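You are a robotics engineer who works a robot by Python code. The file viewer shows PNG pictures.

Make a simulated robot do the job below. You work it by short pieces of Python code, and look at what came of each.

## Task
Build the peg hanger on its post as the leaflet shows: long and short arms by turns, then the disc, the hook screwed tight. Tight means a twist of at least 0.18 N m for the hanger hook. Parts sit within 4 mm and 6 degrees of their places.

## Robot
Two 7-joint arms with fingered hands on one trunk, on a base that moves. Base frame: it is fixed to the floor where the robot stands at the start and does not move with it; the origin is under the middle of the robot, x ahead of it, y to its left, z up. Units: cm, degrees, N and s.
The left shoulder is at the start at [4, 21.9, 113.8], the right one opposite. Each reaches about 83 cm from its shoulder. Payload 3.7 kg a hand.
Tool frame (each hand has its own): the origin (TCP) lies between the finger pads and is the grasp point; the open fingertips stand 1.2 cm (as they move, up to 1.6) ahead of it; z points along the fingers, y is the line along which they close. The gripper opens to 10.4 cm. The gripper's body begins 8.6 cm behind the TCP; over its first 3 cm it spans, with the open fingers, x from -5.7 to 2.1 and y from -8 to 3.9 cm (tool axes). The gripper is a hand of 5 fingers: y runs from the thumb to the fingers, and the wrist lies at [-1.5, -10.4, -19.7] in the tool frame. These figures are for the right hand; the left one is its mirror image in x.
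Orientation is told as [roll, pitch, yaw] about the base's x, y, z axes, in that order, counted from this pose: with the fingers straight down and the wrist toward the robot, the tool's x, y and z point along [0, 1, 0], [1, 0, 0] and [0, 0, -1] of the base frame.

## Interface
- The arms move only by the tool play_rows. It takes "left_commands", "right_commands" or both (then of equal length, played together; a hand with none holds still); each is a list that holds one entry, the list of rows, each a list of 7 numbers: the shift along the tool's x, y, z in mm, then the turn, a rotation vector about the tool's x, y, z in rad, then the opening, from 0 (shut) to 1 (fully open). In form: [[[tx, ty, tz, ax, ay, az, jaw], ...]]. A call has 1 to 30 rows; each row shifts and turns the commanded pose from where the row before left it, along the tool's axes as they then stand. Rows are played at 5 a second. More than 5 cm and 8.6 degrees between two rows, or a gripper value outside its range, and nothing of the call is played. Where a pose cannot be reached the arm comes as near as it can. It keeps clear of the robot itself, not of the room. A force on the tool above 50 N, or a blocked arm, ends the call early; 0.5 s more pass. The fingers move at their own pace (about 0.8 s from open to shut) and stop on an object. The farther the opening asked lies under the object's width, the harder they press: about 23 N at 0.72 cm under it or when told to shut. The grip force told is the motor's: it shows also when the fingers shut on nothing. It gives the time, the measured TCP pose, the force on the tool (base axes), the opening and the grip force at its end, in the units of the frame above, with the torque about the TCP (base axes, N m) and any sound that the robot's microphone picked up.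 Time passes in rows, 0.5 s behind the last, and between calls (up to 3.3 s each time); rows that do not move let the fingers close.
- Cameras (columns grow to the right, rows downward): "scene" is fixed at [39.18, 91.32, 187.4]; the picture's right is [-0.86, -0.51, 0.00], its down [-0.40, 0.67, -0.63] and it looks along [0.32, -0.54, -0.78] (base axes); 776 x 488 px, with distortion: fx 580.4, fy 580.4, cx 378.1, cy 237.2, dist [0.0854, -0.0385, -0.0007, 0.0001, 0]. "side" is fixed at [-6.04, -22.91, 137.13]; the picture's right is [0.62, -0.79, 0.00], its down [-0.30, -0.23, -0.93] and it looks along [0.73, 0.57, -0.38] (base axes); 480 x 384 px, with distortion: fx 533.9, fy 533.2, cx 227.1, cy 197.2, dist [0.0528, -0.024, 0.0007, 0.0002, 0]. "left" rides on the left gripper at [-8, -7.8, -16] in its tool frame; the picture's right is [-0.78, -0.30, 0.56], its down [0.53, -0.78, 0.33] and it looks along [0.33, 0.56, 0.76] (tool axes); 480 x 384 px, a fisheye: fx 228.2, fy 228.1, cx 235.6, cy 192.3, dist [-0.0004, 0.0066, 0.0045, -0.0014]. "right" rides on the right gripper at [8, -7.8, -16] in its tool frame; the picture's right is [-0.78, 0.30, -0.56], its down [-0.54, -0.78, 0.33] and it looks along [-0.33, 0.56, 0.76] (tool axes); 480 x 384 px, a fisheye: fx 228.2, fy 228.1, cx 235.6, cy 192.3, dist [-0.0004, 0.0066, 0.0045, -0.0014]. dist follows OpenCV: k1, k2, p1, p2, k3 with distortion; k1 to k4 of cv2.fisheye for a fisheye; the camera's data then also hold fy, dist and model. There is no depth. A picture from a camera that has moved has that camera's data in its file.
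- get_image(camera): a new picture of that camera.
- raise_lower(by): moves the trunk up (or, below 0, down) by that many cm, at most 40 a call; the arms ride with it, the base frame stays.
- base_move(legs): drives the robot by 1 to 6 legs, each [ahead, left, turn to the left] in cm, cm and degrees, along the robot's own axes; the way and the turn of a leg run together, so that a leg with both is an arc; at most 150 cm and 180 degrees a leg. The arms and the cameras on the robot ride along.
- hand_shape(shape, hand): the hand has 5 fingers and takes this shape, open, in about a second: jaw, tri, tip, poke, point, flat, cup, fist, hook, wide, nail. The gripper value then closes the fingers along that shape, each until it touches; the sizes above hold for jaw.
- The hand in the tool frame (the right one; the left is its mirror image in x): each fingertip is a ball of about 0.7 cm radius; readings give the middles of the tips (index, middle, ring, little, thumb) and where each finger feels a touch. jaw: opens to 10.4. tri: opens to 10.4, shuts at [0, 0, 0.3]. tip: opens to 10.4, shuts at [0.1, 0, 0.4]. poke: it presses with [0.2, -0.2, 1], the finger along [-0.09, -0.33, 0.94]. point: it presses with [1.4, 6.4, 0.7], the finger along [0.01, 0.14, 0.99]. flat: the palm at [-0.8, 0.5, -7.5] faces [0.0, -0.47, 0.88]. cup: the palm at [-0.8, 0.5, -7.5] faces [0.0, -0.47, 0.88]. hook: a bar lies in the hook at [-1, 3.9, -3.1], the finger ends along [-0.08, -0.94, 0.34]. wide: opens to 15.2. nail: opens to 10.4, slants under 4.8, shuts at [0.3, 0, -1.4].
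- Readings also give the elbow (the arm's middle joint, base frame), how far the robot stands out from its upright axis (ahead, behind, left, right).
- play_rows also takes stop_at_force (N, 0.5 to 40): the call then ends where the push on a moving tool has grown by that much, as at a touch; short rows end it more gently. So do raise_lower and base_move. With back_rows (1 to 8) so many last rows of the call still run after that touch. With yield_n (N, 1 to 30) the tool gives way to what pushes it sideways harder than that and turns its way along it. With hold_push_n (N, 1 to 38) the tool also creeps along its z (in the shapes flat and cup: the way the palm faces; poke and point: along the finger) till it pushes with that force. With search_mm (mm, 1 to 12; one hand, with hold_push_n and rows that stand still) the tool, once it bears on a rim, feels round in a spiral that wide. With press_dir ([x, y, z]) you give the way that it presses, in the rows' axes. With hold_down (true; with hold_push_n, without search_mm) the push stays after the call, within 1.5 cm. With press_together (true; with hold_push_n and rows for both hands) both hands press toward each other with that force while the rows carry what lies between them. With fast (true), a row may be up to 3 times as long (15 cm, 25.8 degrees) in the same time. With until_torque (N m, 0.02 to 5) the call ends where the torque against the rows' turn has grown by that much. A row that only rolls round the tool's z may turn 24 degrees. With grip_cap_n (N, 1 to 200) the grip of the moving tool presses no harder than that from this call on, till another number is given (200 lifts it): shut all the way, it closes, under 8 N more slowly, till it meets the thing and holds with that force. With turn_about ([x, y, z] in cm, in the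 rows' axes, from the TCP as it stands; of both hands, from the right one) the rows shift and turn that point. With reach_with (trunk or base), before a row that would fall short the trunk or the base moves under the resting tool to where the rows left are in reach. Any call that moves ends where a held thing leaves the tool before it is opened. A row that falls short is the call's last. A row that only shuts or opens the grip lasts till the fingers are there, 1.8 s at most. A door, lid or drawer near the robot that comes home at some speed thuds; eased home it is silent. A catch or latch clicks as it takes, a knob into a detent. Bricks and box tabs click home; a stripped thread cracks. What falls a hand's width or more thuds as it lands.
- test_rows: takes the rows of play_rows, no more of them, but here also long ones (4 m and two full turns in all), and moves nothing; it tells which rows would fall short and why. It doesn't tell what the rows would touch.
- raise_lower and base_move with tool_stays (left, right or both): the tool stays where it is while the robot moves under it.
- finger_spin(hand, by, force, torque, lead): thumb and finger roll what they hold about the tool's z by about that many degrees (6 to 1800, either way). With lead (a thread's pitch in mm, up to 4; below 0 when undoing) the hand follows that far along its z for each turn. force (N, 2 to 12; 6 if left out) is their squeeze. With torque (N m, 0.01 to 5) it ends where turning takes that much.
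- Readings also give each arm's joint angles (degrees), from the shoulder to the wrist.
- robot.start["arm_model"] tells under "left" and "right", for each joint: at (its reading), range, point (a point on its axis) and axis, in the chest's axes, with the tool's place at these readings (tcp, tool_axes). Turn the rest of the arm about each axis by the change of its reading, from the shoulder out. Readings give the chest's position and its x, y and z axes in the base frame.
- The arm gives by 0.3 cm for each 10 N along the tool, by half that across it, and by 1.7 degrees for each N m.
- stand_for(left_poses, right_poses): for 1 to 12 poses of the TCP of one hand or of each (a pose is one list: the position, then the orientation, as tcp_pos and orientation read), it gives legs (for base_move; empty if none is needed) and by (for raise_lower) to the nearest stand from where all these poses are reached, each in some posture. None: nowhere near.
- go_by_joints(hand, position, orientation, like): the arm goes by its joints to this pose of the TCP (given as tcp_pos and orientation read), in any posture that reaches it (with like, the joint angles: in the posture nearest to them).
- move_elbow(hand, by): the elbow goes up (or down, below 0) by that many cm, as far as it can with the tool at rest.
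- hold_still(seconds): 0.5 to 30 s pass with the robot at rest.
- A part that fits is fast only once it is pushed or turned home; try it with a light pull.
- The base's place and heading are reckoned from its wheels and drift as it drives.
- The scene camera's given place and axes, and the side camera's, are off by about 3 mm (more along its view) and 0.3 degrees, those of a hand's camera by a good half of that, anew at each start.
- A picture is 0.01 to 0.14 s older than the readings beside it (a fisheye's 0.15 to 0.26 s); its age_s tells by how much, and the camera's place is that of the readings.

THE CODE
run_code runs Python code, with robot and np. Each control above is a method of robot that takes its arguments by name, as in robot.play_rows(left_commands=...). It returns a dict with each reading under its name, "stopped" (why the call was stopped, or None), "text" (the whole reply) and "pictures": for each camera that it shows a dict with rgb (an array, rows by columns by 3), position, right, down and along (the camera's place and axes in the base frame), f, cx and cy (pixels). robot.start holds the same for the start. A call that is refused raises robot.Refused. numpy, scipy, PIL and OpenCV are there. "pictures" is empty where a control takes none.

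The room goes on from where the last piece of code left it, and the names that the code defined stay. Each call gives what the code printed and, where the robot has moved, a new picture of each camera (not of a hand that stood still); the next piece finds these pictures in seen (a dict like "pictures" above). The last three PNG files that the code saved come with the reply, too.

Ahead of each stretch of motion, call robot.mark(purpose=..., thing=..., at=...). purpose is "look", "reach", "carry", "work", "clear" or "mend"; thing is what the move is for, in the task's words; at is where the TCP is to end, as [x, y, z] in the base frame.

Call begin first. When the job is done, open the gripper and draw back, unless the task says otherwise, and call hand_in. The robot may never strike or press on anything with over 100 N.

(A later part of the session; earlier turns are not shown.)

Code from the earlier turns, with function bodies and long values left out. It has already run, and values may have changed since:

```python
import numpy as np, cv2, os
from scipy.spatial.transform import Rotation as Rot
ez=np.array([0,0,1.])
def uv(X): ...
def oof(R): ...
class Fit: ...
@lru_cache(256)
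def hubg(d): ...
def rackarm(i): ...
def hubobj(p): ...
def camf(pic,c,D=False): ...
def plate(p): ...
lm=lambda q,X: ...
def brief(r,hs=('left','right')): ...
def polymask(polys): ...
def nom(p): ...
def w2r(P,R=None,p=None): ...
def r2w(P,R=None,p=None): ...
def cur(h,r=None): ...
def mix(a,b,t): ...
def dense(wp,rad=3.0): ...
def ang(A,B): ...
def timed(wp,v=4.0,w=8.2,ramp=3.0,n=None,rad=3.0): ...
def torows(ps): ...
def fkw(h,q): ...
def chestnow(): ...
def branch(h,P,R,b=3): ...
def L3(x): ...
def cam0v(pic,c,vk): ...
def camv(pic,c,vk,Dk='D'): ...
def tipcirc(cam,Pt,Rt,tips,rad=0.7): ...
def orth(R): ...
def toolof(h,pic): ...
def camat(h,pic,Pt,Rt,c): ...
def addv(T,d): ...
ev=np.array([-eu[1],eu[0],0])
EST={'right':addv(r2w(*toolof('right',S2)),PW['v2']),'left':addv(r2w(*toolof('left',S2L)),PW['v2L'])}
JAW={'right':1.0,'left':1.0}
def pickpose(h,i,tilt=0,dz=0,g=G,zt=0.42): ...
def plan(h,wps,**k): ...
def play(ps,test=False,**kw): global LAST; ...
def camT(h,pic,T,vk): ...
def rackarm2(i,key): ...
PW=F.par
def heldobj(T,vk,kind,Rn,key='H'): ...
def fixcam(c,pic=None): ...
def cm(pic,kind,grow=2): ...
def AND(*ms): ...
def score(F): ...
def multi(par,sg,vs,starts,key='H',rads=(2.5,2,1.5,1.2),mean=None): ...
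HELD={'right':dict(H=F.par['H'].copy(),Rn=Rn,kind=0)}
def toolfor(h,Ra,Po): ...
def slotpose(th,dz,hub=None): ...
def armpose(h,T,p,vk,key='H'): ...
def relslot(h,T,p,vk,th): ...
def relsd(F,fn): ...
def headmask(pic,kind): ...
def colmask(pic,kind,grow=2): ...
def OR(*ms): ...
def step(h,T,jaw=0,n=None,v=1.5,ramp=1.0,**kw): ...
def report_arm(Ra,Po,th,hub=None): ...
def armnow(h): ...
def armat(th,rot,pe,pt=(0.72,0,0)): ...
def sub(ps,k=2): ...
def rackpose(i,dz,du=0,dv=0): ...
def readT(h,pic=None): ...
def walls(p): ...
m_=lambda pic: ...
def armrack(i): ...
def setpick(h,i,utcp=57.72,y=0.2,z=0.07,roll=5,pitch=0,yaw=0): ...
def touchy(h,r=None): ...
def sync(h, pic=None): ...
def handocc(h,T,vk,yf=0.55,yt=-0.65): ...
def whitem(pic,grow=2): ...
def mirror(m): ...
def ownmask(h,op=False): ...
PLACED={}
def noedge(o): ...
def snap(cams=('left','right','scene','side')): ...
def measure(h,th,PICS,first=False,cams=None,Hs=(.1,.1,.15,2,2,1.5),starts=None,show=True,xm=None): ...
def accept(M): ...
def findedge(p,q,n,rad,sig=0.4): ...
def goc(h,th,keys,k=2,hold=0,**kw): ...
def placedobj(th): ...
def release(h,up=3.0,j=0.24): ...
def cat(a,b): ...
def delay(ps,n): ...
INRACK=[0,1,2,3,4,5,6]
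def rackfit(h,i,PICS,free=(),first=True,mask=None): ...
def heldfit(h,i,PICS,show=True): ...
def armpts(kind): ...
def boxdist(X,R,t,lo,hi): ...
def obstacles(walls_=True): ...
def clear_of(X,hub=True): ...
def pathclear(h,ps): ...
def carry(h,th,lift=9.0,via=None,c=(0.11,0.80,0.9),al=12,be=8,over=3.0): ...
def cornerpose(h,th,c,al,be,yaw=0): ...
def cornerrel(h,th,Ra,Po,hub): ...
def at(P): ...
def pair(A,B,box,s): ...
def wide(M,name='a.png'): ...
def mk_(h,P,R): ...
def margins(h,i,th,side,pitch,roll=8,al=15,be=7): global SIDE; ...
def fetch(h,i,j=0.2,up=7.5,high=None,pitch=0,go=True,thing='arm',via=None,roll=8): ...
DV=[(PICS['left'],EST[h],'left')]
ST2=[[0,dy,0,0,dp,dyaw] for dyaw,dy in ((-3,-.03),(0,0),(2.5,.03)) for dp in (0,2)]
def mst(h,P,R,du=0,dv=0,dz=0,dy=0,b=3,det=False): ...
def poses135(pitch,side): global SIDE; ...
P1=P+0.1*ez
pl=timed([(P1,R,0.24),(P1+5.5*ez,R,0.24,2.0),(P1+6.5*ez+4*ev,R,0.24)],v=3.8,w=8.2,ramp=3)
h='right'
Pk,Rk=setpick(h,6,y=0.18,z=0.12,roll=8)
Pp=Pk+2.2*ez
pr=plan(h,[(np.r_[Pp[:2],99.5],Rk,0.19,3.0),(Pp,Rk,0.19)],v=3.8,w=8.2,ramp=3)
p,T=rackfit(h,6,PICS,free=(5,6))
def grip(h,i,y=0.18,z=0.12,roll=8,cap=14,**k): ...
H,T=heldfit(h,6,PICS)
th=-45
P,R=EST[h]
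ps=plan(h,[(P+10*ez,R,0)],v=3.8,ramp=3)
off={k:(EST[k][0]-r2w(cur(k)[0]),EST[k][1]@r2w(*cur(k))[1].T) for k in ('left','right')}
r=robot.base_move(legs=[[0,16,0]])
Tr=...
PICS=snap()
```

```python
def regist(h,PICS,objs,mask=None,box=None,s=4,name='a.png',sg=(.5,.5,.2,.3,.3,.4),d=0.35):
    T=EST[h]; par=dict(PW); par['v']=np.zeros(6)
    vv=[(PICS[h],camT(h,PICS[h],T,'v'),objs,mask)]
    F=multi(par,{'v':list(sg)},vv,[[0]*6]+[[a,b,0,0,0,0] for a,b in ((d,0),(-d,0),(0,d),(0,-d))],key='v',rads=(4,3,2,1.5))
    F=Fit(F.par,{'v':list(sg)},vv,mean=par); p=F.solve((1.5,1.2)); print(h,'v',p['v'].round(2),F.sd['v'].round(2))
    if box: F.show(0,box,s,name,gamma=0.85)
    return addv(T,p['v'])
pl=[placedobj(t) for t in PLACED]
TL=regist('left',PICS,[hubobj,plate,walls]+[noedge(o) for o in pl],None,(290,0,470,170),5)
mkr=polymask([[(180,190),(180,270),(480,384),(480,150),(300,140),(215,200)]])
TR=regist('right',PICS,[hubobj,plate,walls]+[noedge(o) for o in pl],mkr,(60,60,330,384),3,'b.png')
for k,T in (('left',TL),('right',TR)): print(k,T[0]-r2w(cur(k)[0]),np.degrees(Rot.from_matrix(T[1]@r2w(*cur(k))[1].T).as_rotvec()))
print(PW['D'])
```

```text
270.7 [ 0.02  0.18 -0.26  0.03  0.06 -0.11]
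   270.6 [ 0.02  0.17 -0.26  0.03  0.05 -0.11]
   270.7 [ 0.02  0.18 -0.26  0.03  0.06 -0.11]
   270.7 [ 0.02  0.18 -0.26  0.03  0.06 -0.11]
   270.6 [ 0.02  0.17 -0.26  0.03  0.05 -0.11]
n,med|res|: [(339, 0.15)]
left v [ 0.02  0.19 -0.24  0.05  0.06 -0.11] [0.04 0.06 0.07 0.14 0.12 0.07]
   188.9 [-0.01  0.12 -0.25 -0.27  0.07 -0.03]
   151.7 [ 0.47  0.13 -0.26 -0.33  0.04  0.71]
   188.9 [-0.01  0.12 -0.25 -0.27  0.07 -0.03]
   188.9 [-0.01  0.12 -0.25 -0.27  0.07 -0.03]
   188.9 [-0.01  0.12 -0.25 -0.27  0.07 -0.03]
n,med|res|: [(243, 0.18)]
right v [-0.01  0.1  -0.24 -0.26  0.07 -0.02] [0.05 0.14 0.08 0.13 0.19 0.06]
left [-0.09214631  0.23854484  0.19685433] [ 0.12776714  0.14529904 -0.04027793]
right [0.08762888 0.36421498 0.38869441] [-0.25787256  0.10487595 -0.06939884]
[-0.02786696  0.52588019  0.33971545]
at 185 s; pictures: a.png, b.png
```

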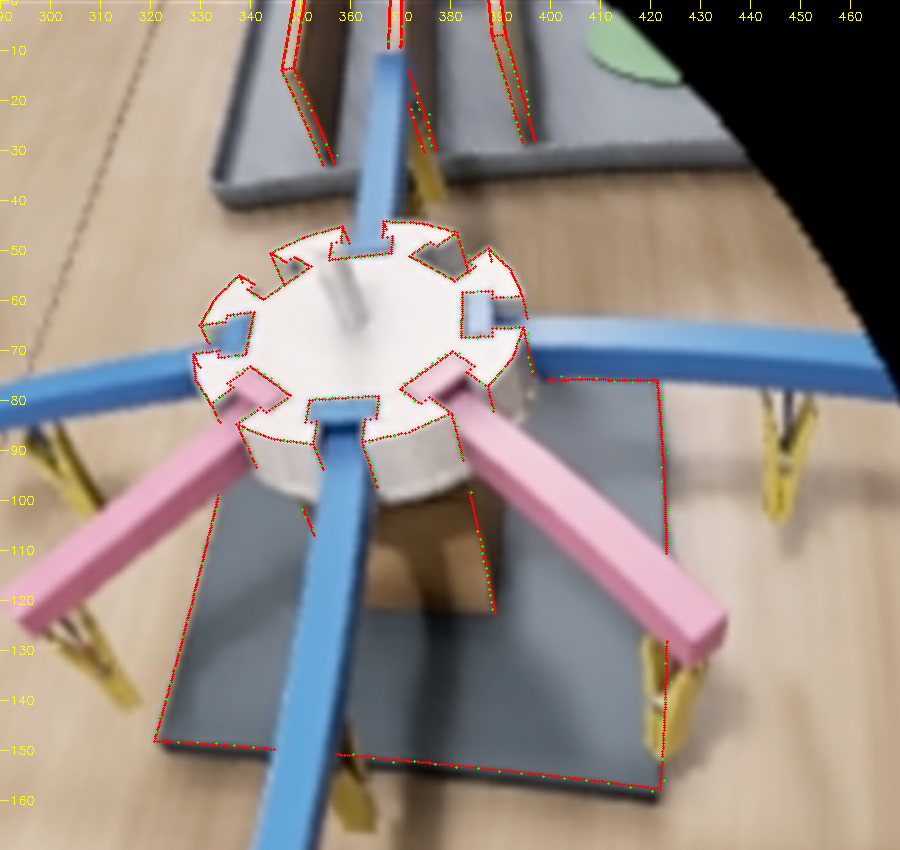

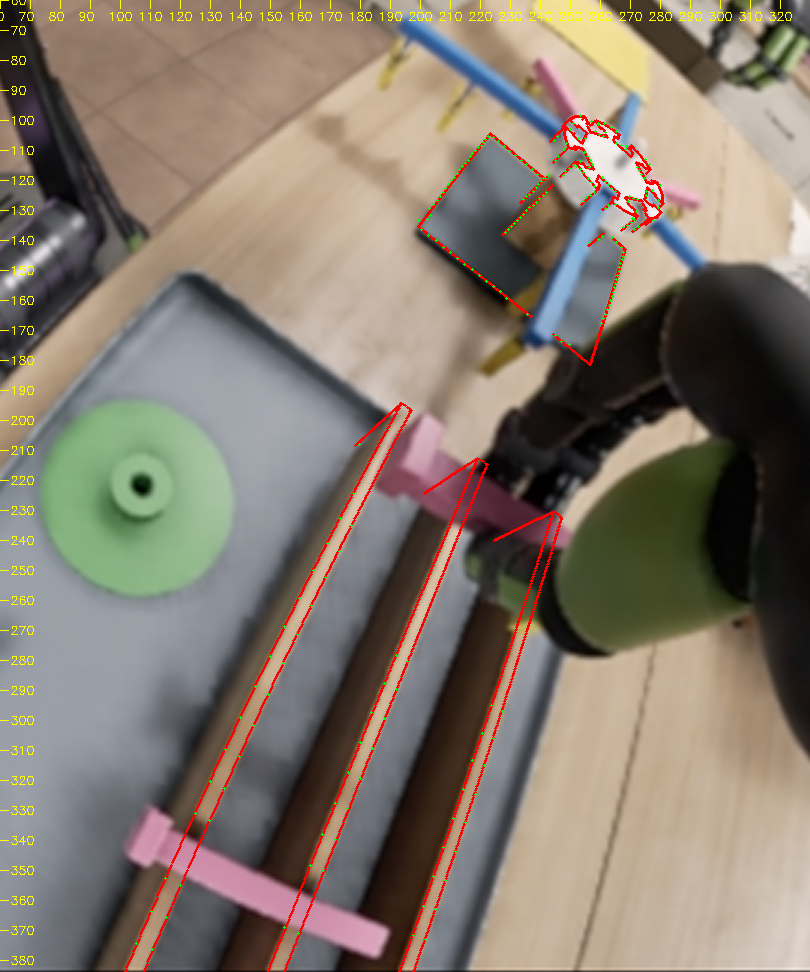

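```python
EST['left']=TL; EST['right']=TR; DV.append((PICS['right'],TR,'right')); HOOKSIDE=PICS['side']; SC0=PICS['scene']
T=EST[h]; par=dict(PW); par['v']=np.zeros(6); par['H']=HELD[h]['H'].copy(); ho=heldobj(T,'v',1,HELD[h]['Rn'])
vs=[(PICS[h],camT(h,PICS[h],T,'v'),[ho],AND(cm(PICS[h],1,2),ownmask(h)))]
F=multi(par,{'H':[.2,.12,.1,3,3,4]},vs,[[0,dy,0,0,0,dyaw] for dy in (0,-.15) for dyaw in (-3,0,3)],rads=(3,2,1.5,1.2))
F.show(0,(170,180,325,300),6,'a.png',gamma=0.7); HELD[h]['H']=F.par['H'].copy()
P,R=EST[h]; Pe,Re=toolfor(h,*cornerpose(h,th,(0.17,0.77,0.65),15,6,-0.3))
ps=plan(h,[(Pe+4.2*ez,Re,0,2.5),(Pe,Re,0)],v=3.8,w=8.2,ramp=3); print(pathclear(h,ps)); print([mk_(h,x[0],x[1]) for x in ps])
for x in ps[::2]: print(np.round(np.r_[uv(x[0])],1), np.round(oof(x[1]),1))
r=play({h:ps},test=True)
```

```text
57.9 [ 0.31 -0.07  0.2  -6.99  1.94  0.7 ]
   57.9 [ 0.31 -0.07  0.2  -6.99  1.94  0.7 ]
   21.8 [ 0.3  -0.21  0.25 -4.13  2.18  8.15]
   57.9 [ 0.31 -0.07  0.2  -6.99  1.94  0.7 ]
   21.7 [ 0.3  -0.21  0.25 -4.09  2.07  8.02]
   21.8 [ 0.3  -0.21  0.25 -4.13  2.18  8.16]
[4.4 4.5 4.5 4.6 4.7 4.8 4.8 4.9 5.  5.1 5.4 6.1 6.  6.1 6.  5.9 5.8 5.2 4.6 3.6 2.9 2.2 1.3 1.  0.6]
[24, 26, 29, 35, 43, 51, 59, 63, 61, 60, 57, 58, 59]
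[ 57.7  32.6 103.1] [-0.2 -7.4 83. ]
[ 58.2  34.9 103.1] [-1.7 -7.3 79.2]
[ 59.7  41.5 103.2] [-5.8 -7.6 68.8]
[ 61.3  48.7 103.4] [-10.2  -8.7  57.4]
[ 62.9  55.9 103.5] [-14.3 -10.7  46.2]
[ 64.2  61.7 101.9] [-17.2 -12.8  37.3]
[64.2 61.7 99.5] [-17.2 -12.8  37.2]
12 rows; every row is in reach
at 185 s; pictures: scene, side, a.png
```

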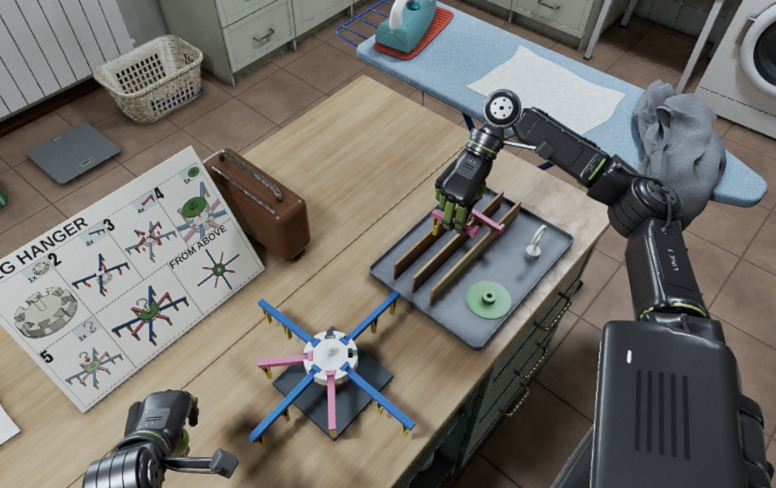

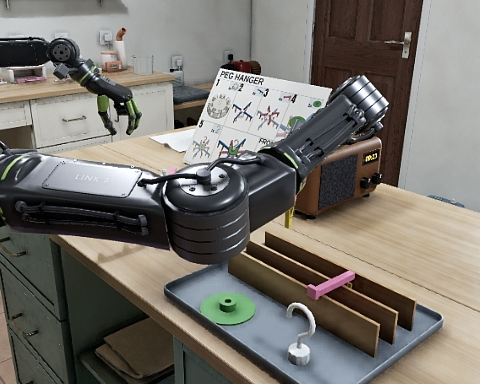

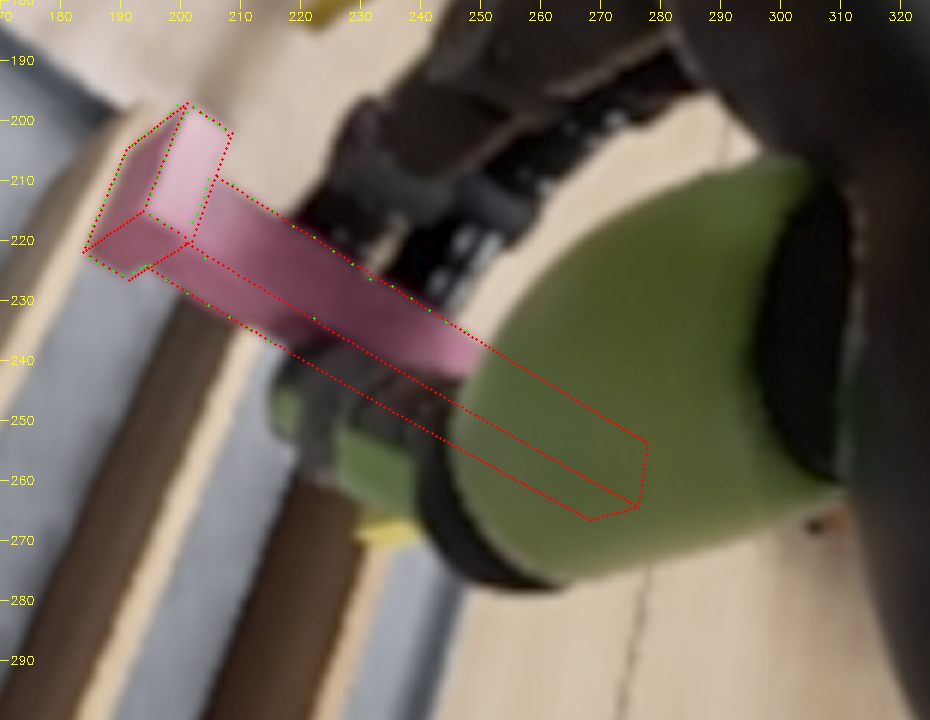

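```python
robot.mark(purpose='carry',thing='third short arm to its hub slot',at=at(toolfor(h,*cornerpose(h,th,(0,.885,-1.71),0,0))[0]))
r=play({h:ps+[ps[-1]]})
print(r['right_fingertips'],r['right_touch'],r['right_elbow'])
PICS=snap(['right','left','scene']) 
M=measure(h,th,PICS,first=True,Hs=(.15,.1,.12,4,4,4),starts=ST2)
```

```text
stopped: None t 188.4 base [22.25, 62.61, -11.0] chest [22.47, 62.75, 113.97]
right [74.53, 47.95, 99.11] [-16.9, -13.2, 36.9] F [0.4, 0.2, 0.2] M [-0.01, 0.04, -0.02] w 0.56 g 14.0 q [86.8, 37.5, -83.0, 110.2, 50.9, -57.7, 30.2]
  est-read [0.05 0.26 0.34] [-0.49  0.13 -0.07]
   ["right joints allow a turn about the tool's z of: [140.0, -190.0]"]
[[0.92, 0.78, 0.35], [-0.8, 0.98, 0.41], [-2.45, -0.39, -6.47], [-3.69, -0.61, -7.09], [-0.07, -1.21, 0.31]] [[0.92, 0.45, 0.37], [-0.81, 0.49, 0.3], None, None, [0.06, -0.84, 0.32]] [44.43, 17.92, 112.97]
   188.1 [-0.02 -0.03 -0.21  0.32  0.27  0.24]
   184.0 [-0.02 -0.04 -0.21  0.27  0.09  0.12]
   188.1 [-0.02 -0.03 -0.21  0.32  0.27  0.24]
   188.1 [-0.02 -0.03 -0.21  0.32  0.27  0.24]
   188.1 [-0.02 -0.03 -0.21  0.32  0.27  0.24]
   108.9 [ 0.35 -0.17  0.1  -4.86  2.4   3.55]
   108.9 [ 0.35 -0.17  0.1  -4.88  2.4   3.55]
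   108.9 [ 0.35 -0.17  0.1  -4.88  2.4   3.55]
   108.9 [ 0.35 -0.17  0.1  -4.88  2.4   3.55]
   108.9 [ 0.35 -0.17  0.1  -4.86  2.4   3.55]
   108.9 [ 0.35 -0.17  0.1  -4.86  2.4   3.55]
n,med|res|: [(84, 0.21), (46, 0.18), (23, 0.6), (230, 0.12), (143, 0.12), (38, 0.17)]
H [ 0.35 -0.14  0.15 -4.84  2.7   3.81] [0.02 0.03 0.05 1.12 0.72 0.55] v [-0.07 -0.03 -0.19  0.22  0.08  0.06] hub [-0.04  0.    0.   -0.16]
CORNER [0.18  1.068 0.494] up,roll,yaw [14.4  7.8 -4. ]
at 188 s; pictures: scene, right, side, a.png
```

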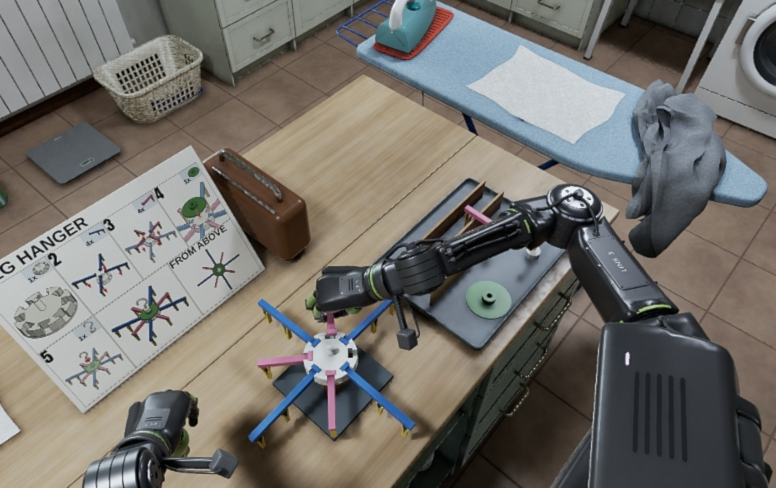

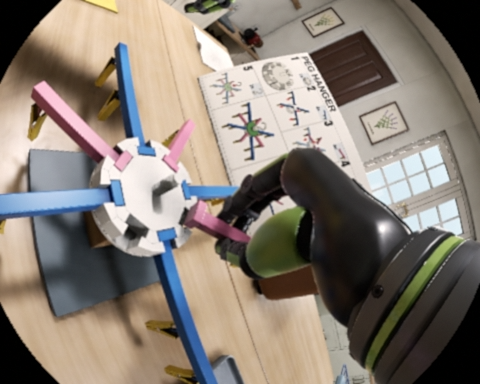

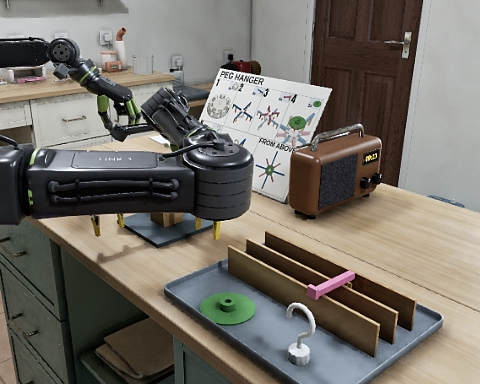

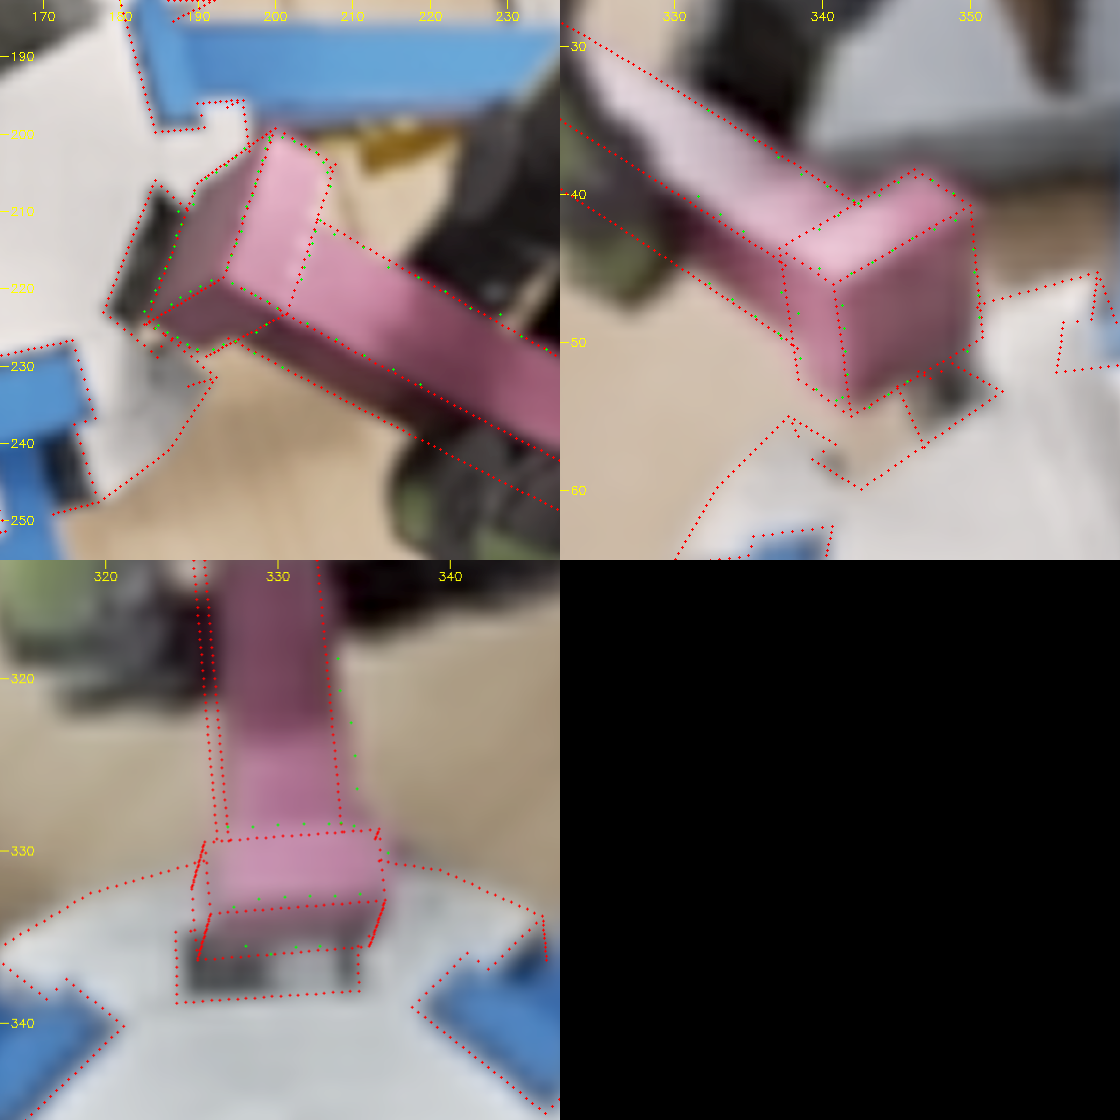

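```python
accept(M)
r=goc(h,th,[(0.18,0.86,0.42,15,7,-1.5),(0.18,0.74,0.16,15.5,7,0)],k=2,hold=2,stop_at_force=2.5,grip_cap_n=12)
PICS=snap(['right','left','scene']) 
ST3=[[0,dy,0,0,0,dyaw] for dyaw,dy in ((-6,.1),(-3,.05),(0,0),(3,-.05),(6,-.1))]
M=measure(h,th,PICS,Hs=(.15,.12,.12,4,4,5),starts=ST3)
```

```text
stopped: None t 189.8 base [22.25, 62.61, -11.0] chest [22.47, 62.74, 113.97]
right [74.65, 47.9, 99.12] [-17.9, -12.5, 33.2] F [0.4, -0.8, 0.3] M [0.0, -0.01, 0.0] w 0.64 g 12.3 q [87.0, 35.6, -83.2, 110.4, 47.5, -62.2, 34.8]
  est-read [-0.05  0.29 -0.14] [ 0.09 -0.12 -0.17]
   ["right joints allow a turn about the tool's z of: [140.0, -190.0]"]
   [[0.86, 0.85, 0.38], [-0.8, 0.98, 0.41]] [0.1, -1.14, 0.24] [[0.79, 0.45, 0.43], [-0.93, 0.52, 0.23], None, None, [0.15, -0.7, 0.33]]
   124.0 [ 0.35 -0.11  0.12 -6.25  2.    1.9 ]
   124.0 [ 0.35 -0.11  0.12 -6.3   2.01  1.93]
   124.0 [ 0.35 -0.11  0.12 -6.3   2.01  1.93]
   124.0 [ 0.35 -0.11  0.12 -6.3   2.01  1.93]
   55.2 [ 0.28 -0.1   0.29  1.27  2.67  7.25]
n,med|res|: [(79, 0.15), (49, 0.13), (36, 0.19), (247, 0.13), (139, 0.13), (38, 0.13)]
H [ 0.34 -0.1   0.12 -6.34  2.04  1.93] [0.02 0.03 0.05 1.17 0.69 0.55] v [ 0.06 -0.16  0.2  -0.15  0.21  0.23] hub [-0.01 -0.01 -0.    0.03]
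CORNER [0.325 0.657 0.395] up,roll,yaw [15.9  5.6  1.9]
at 190 s; pictures: scene, right, side, a.png
```

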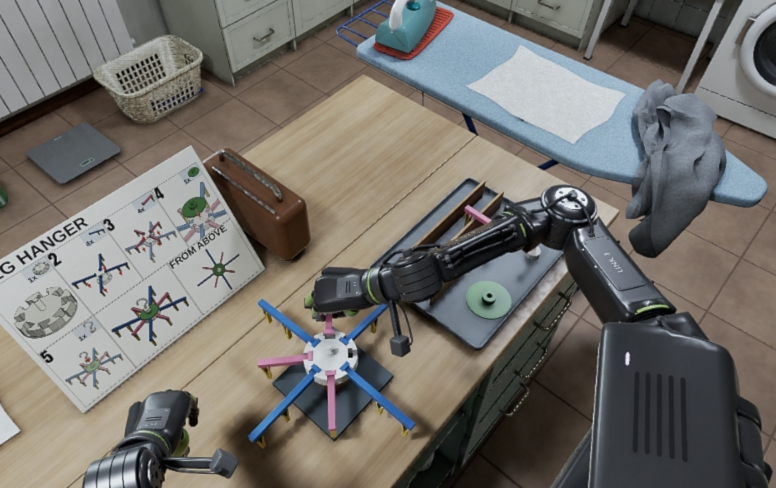

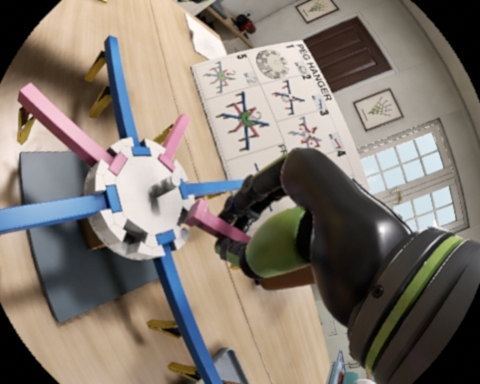

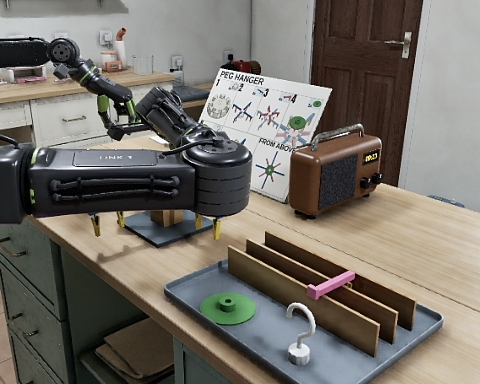

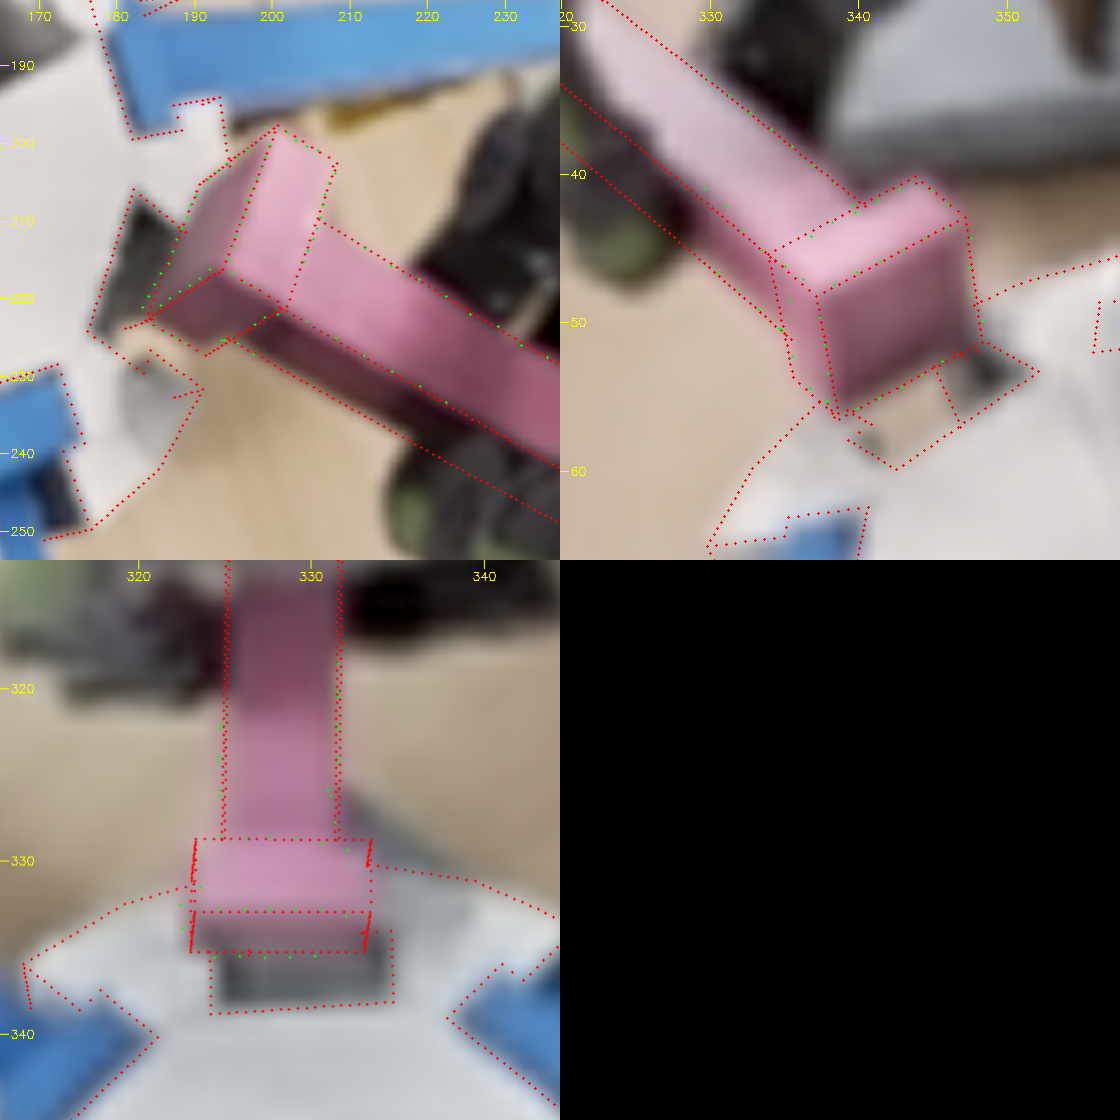

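```python
accept(M)
r=goc(h,th,[(0.22,0.73,0.17,15.5,7,0.5),(0.19,0.77,-0.06,15.5,7,0)],k=2,hold=1,stop_at_force=2.5)
PICS=snap(['right','left','scene']) 
M=measure(h,th,PICS,Hs=(.15,.1,.1,3,3,4),starts=ST3[1:4])
```

```text
stopped: None t 191.0 base [22.25, 62.61, -11.0] chest [22.48, 62.75, 113.97]
right [74.47, 47.97, 98.64] [-17.6, -13.8, 35.0] F [0.1, 0.1, -0.4] M [0.01, -0.01, -0.06] w 0.57 g 12.0 q [85.7, 37.1, -83.1, 111.4, 46.7, -59.5, 33.9]
  est-read [0.08 0.17 0.09] [-0.16  0.2   0.31]
   ["right joints allow a turn about the tool's z of: [140.0, -190.0]"]
   [[0.86, 0.85, 0.38], [-0.8, 0.98, 0.41]] [0.1, -1.14, 0.24] [[0.78, 0.4, 0.36], [-0.92, 0.4, 0.33], None, None, [0.07, -0.64, 0.32]]
   109.1 [ 0.36 -0.14  0.1  -6.03  2.04  1.85]
   109.1 [ 0.35 -0.14  0.1  -6.05  2.04  1.86]
   109.1 [ 0.35 -0.14  0.1  -6.05  2.04  1.86]
n,med|res|: [(84, 0.23), (48, 0.11), (21, 0.15), (243, 0.1), (131, 0.12), (33, 0.15)]
H [ 0.35 -0.14  0.1  -6.12  2.07  1.9 ] [0.02 0.03 0.05 1.27 0.71 0.55] v [ 0.03 -0.02  0.03  0.02 -0.08 -0.03] hub [-0.01  0.01 -0.    0.2 ]
CORNER [ 0.223  0.796 -0.022] up,roll,yaw [15.5  7.3  0.2]
at 191 s; pictures: scene, right, side, a.png
```

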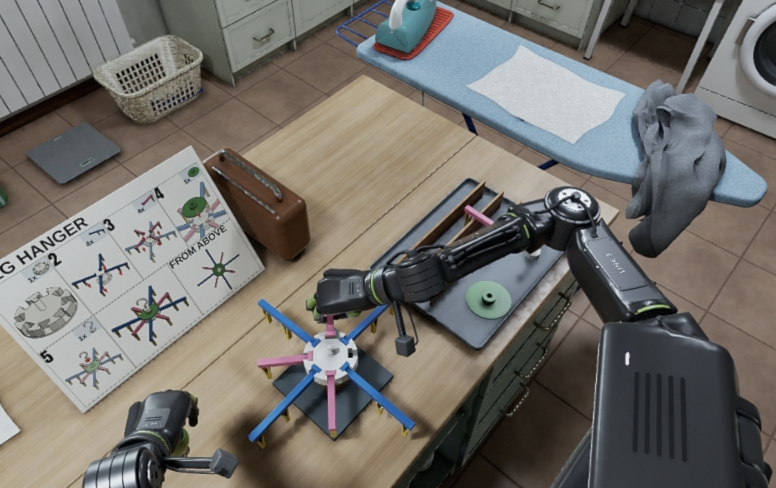

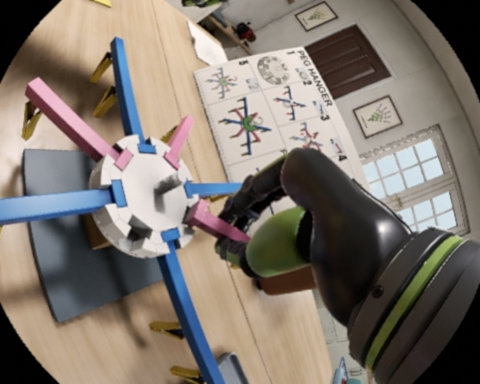

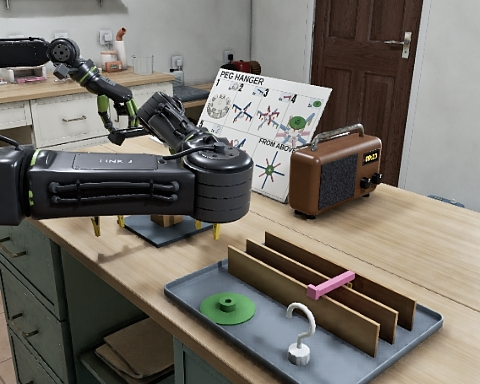

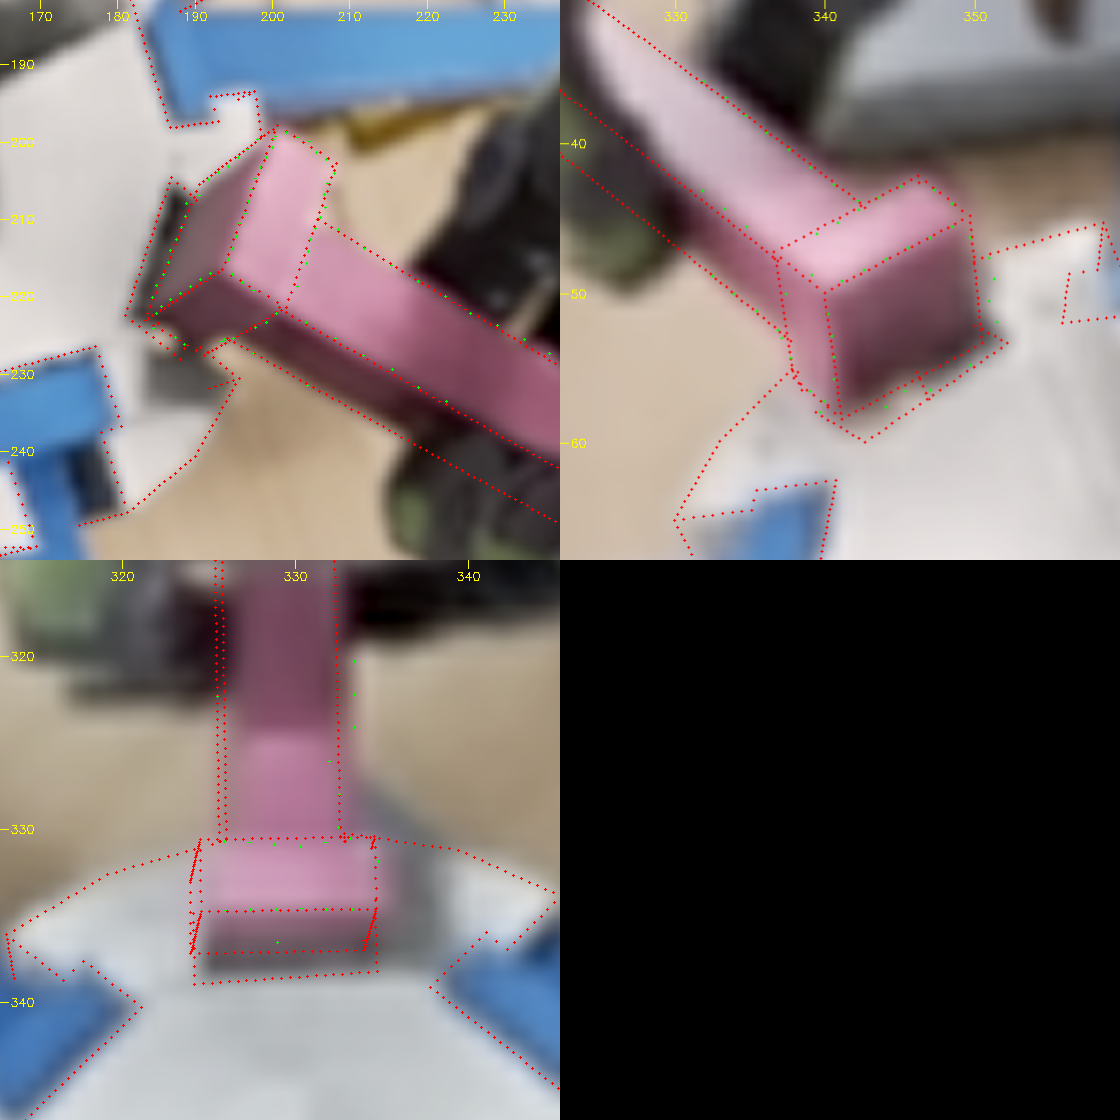

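```python
accept(M)
r=goc(h,th,[(0.17,0.76,-0.08,15.5,7,0),(0.10,0.79,-0.16,15.5,7,0),(0.03,0.84,-0.24,14.5,7,0),(0.02,0.86,-0.32,12,6,0)],k=2,hold=1,stop_at_force=2.5)
PICS=snap(['right','left','scene']) 
M=measure(h,th,PICS,Hs=(.15,.1,.1,3,3,4),starts=ST2)
```

```text
stopped: stopped in row 9 (right hand): the force on the tool changed by as much as was asked; the commanded pose now lies on the row's line, as far along as the tool got t 193.9 base [22.25, 62.61, -11.0] chest [22.51, 62.72, 114.68]
right [74.41, 48.08, 98.1] [-14.0, -12.6, 34.6] F [0.4, -0.9, 1.0] M [0.04, 0.03, -0.04] w 0.5 g 11.9 q [85.1, 37.2, -83.3, 109.3, 50.4, -57.2, 32.5]
  est-read [0.1  0.12 0.13] [-0.18  0.18  0.15]
   ["right joints allow a turn about the tool's z of: [140.0, -180.0]", "stopped in row 9 (right hand): the force on the tool changed by as much as was asked; the commanded pose now lies on the row's line, as far along as the tool got"]
   [[0.9, 0.95, 0.48], [-0.8, 0.98, 0.41]] [-0.06, -1.2, 0.29] [[1.0, 0.41, 0.43], [-0.93, 0.49, 0.35], None, None, [-0.03, -0.72, 0.22]]
   103.8 [ 0.31 -0.15  0.05 -5.13  1.64  1.98]
   103.7 [ 0.31 -0.14  0.05 -5.07  1.62  1.95]
   103.7 [ 0.31 -0.14  0.05 -5.11  1.7   1.99]
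   103.8 [ 0.31 -0.15  0.05 -5.12  1.64  1.98]
   103.7 [ 0.31 -0.14  0.05 -5.11  1.7   1.99]
   103.8 [ 0.31 -0.15  0.05 -5.12  1.64  1.98]
n,med|res|: [(71, 0.15), (42, 0.16), (18, 0.15), (217, 0.08), (132, 0.14), (27, 0.2)]
H [ 0.31 -0.14  0.07 -5.37  1.88  2.21] [0.02 0.03 0.05 1.33 0.73 0.61] v [ 0.01  0.01 -0.07  0.09  0.02  0.13] hub [-0.01  0.01  0.   -0.4 ]
CORNER [ 0.08   0.848 -0.368] up,roll,yaw [12.1  6.8 -0.9]
at 194 s; pictures: scene, right, side, a.png
```

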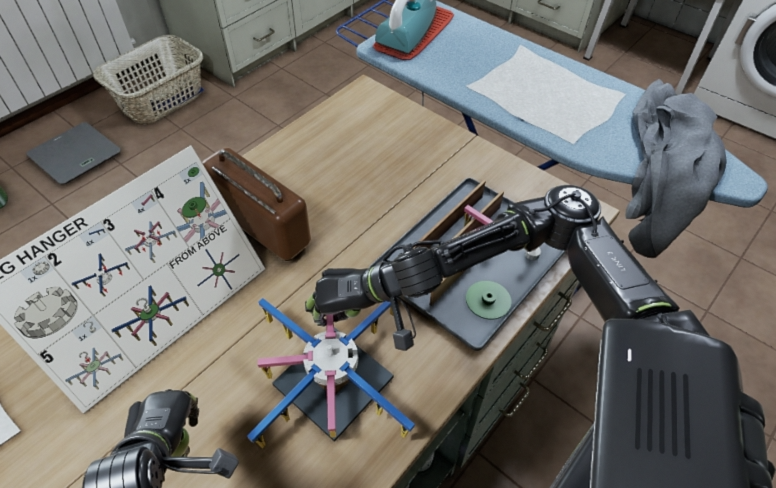

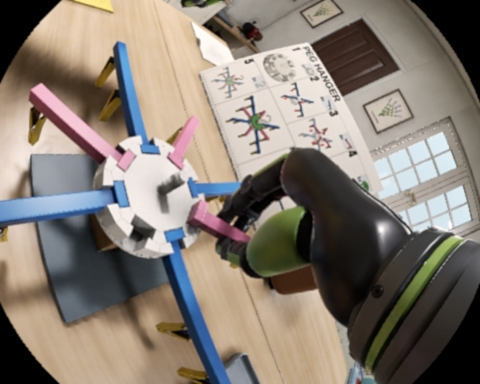

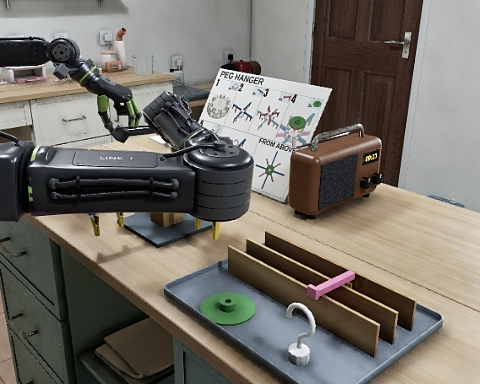

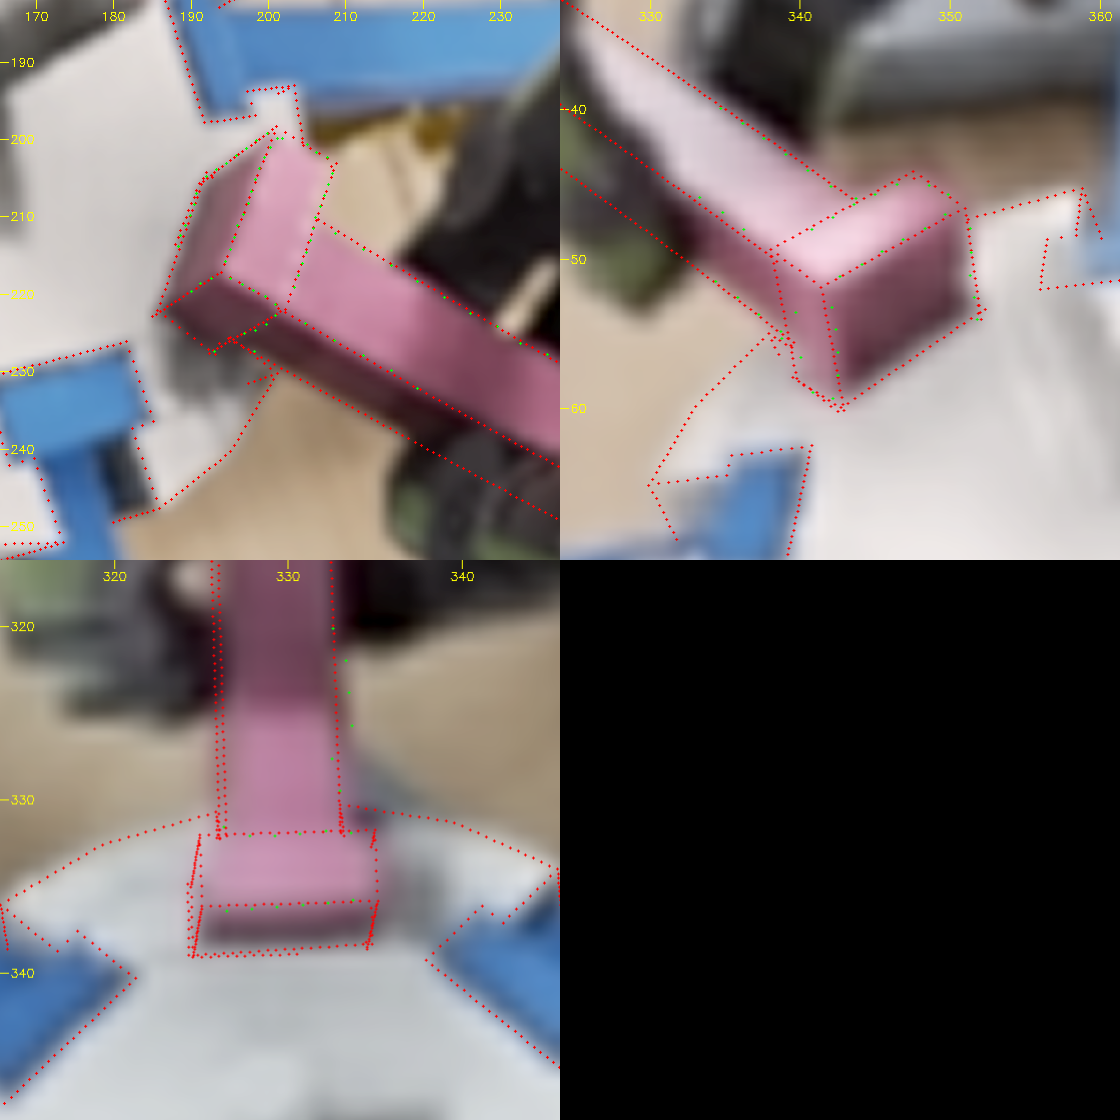

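```python
accept(M)
r=goc(h,th,[(0.05,0.85,-0.43,8.5,4.5,-0.3),(0.045,0.85,-0.55,5,2.5,0),(0.04,0.85,-0.73,2,0.8,0),(0.04,0.85,-1.2,0.5,0,0)],k=2,hold=2,stop_at_force=3.5)
PICS=snap(['right','left','scene']) 
M=measure(h,th,PICS,Hs=(.15,.1,.1,3,3,4),starts=ST2)
```

```text
stopped: None t 196.0 base [22.25, 62.62, -11.0] chest [22.54, 62.73, 114.68]
right [74.62, 47.93, 96.32] [-2.6, -5.7, 31.6] F [1.1, 0.0, 0.5] M [0.01, 0.03, 0.0] w 0.54 g 12.1 q [84.5, 35.5, -81.8, 100.3, 66.8, -57.1, 25.6]
  est-read [0.07 0.16 0.14] [0.12 0.4  0.56]
   ["right joints allow a turn about the tool's z of: [180.0, -120.0]"]
   [[0.9, 0.95, 0.48], [-0.8, 0.98, 0.41]] [0.12, -1.2, 0.35] [[0.88, 0.54, 0.41], [-0.9, 0.55, 0.44], None, None, [0.17, -0.67, 0.25]]
   87.7 [ 0.35 -0.11  0.05 -6.88  2.87  2.14]
   87.6 [ 0.35 -0.11  0.05 -6.89  2.84  2.12]
   87.7 [ 0.35 -0.11  0.05 -6.91  2.88  2.18]
   87.8 [ 0.35 -0.11  0.05 -6.88  2.83  2.13]
   86.4 [ 0.35 -0.12  0.05 -6.78  2.82  2.08]
   87.6 [ 0.35 -0.11  0.05 -6.88  2.84  2.13]
n,med|res|: [(56, 0.16), (35, 0.08), (25, 0.26), (252, 0.13), (114, 0.12), (29, 0.16)]
H [ 0.34 -0.11  0.06 -6.7   2.81  2.14] [0.03 0.03 0.05 1.44 0.81 0.59] v [-0.11 -0.01 -0.06 -0.03 -0.03 -0.02] hub [ 0.    0.03 -0.   -0.08]
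CORNER [-0.032  0.938 -1.173] up,roll,yaw [-0.4 -1.3 -0. ]
at 196 s; pictures: scene, right, side, a.png
```

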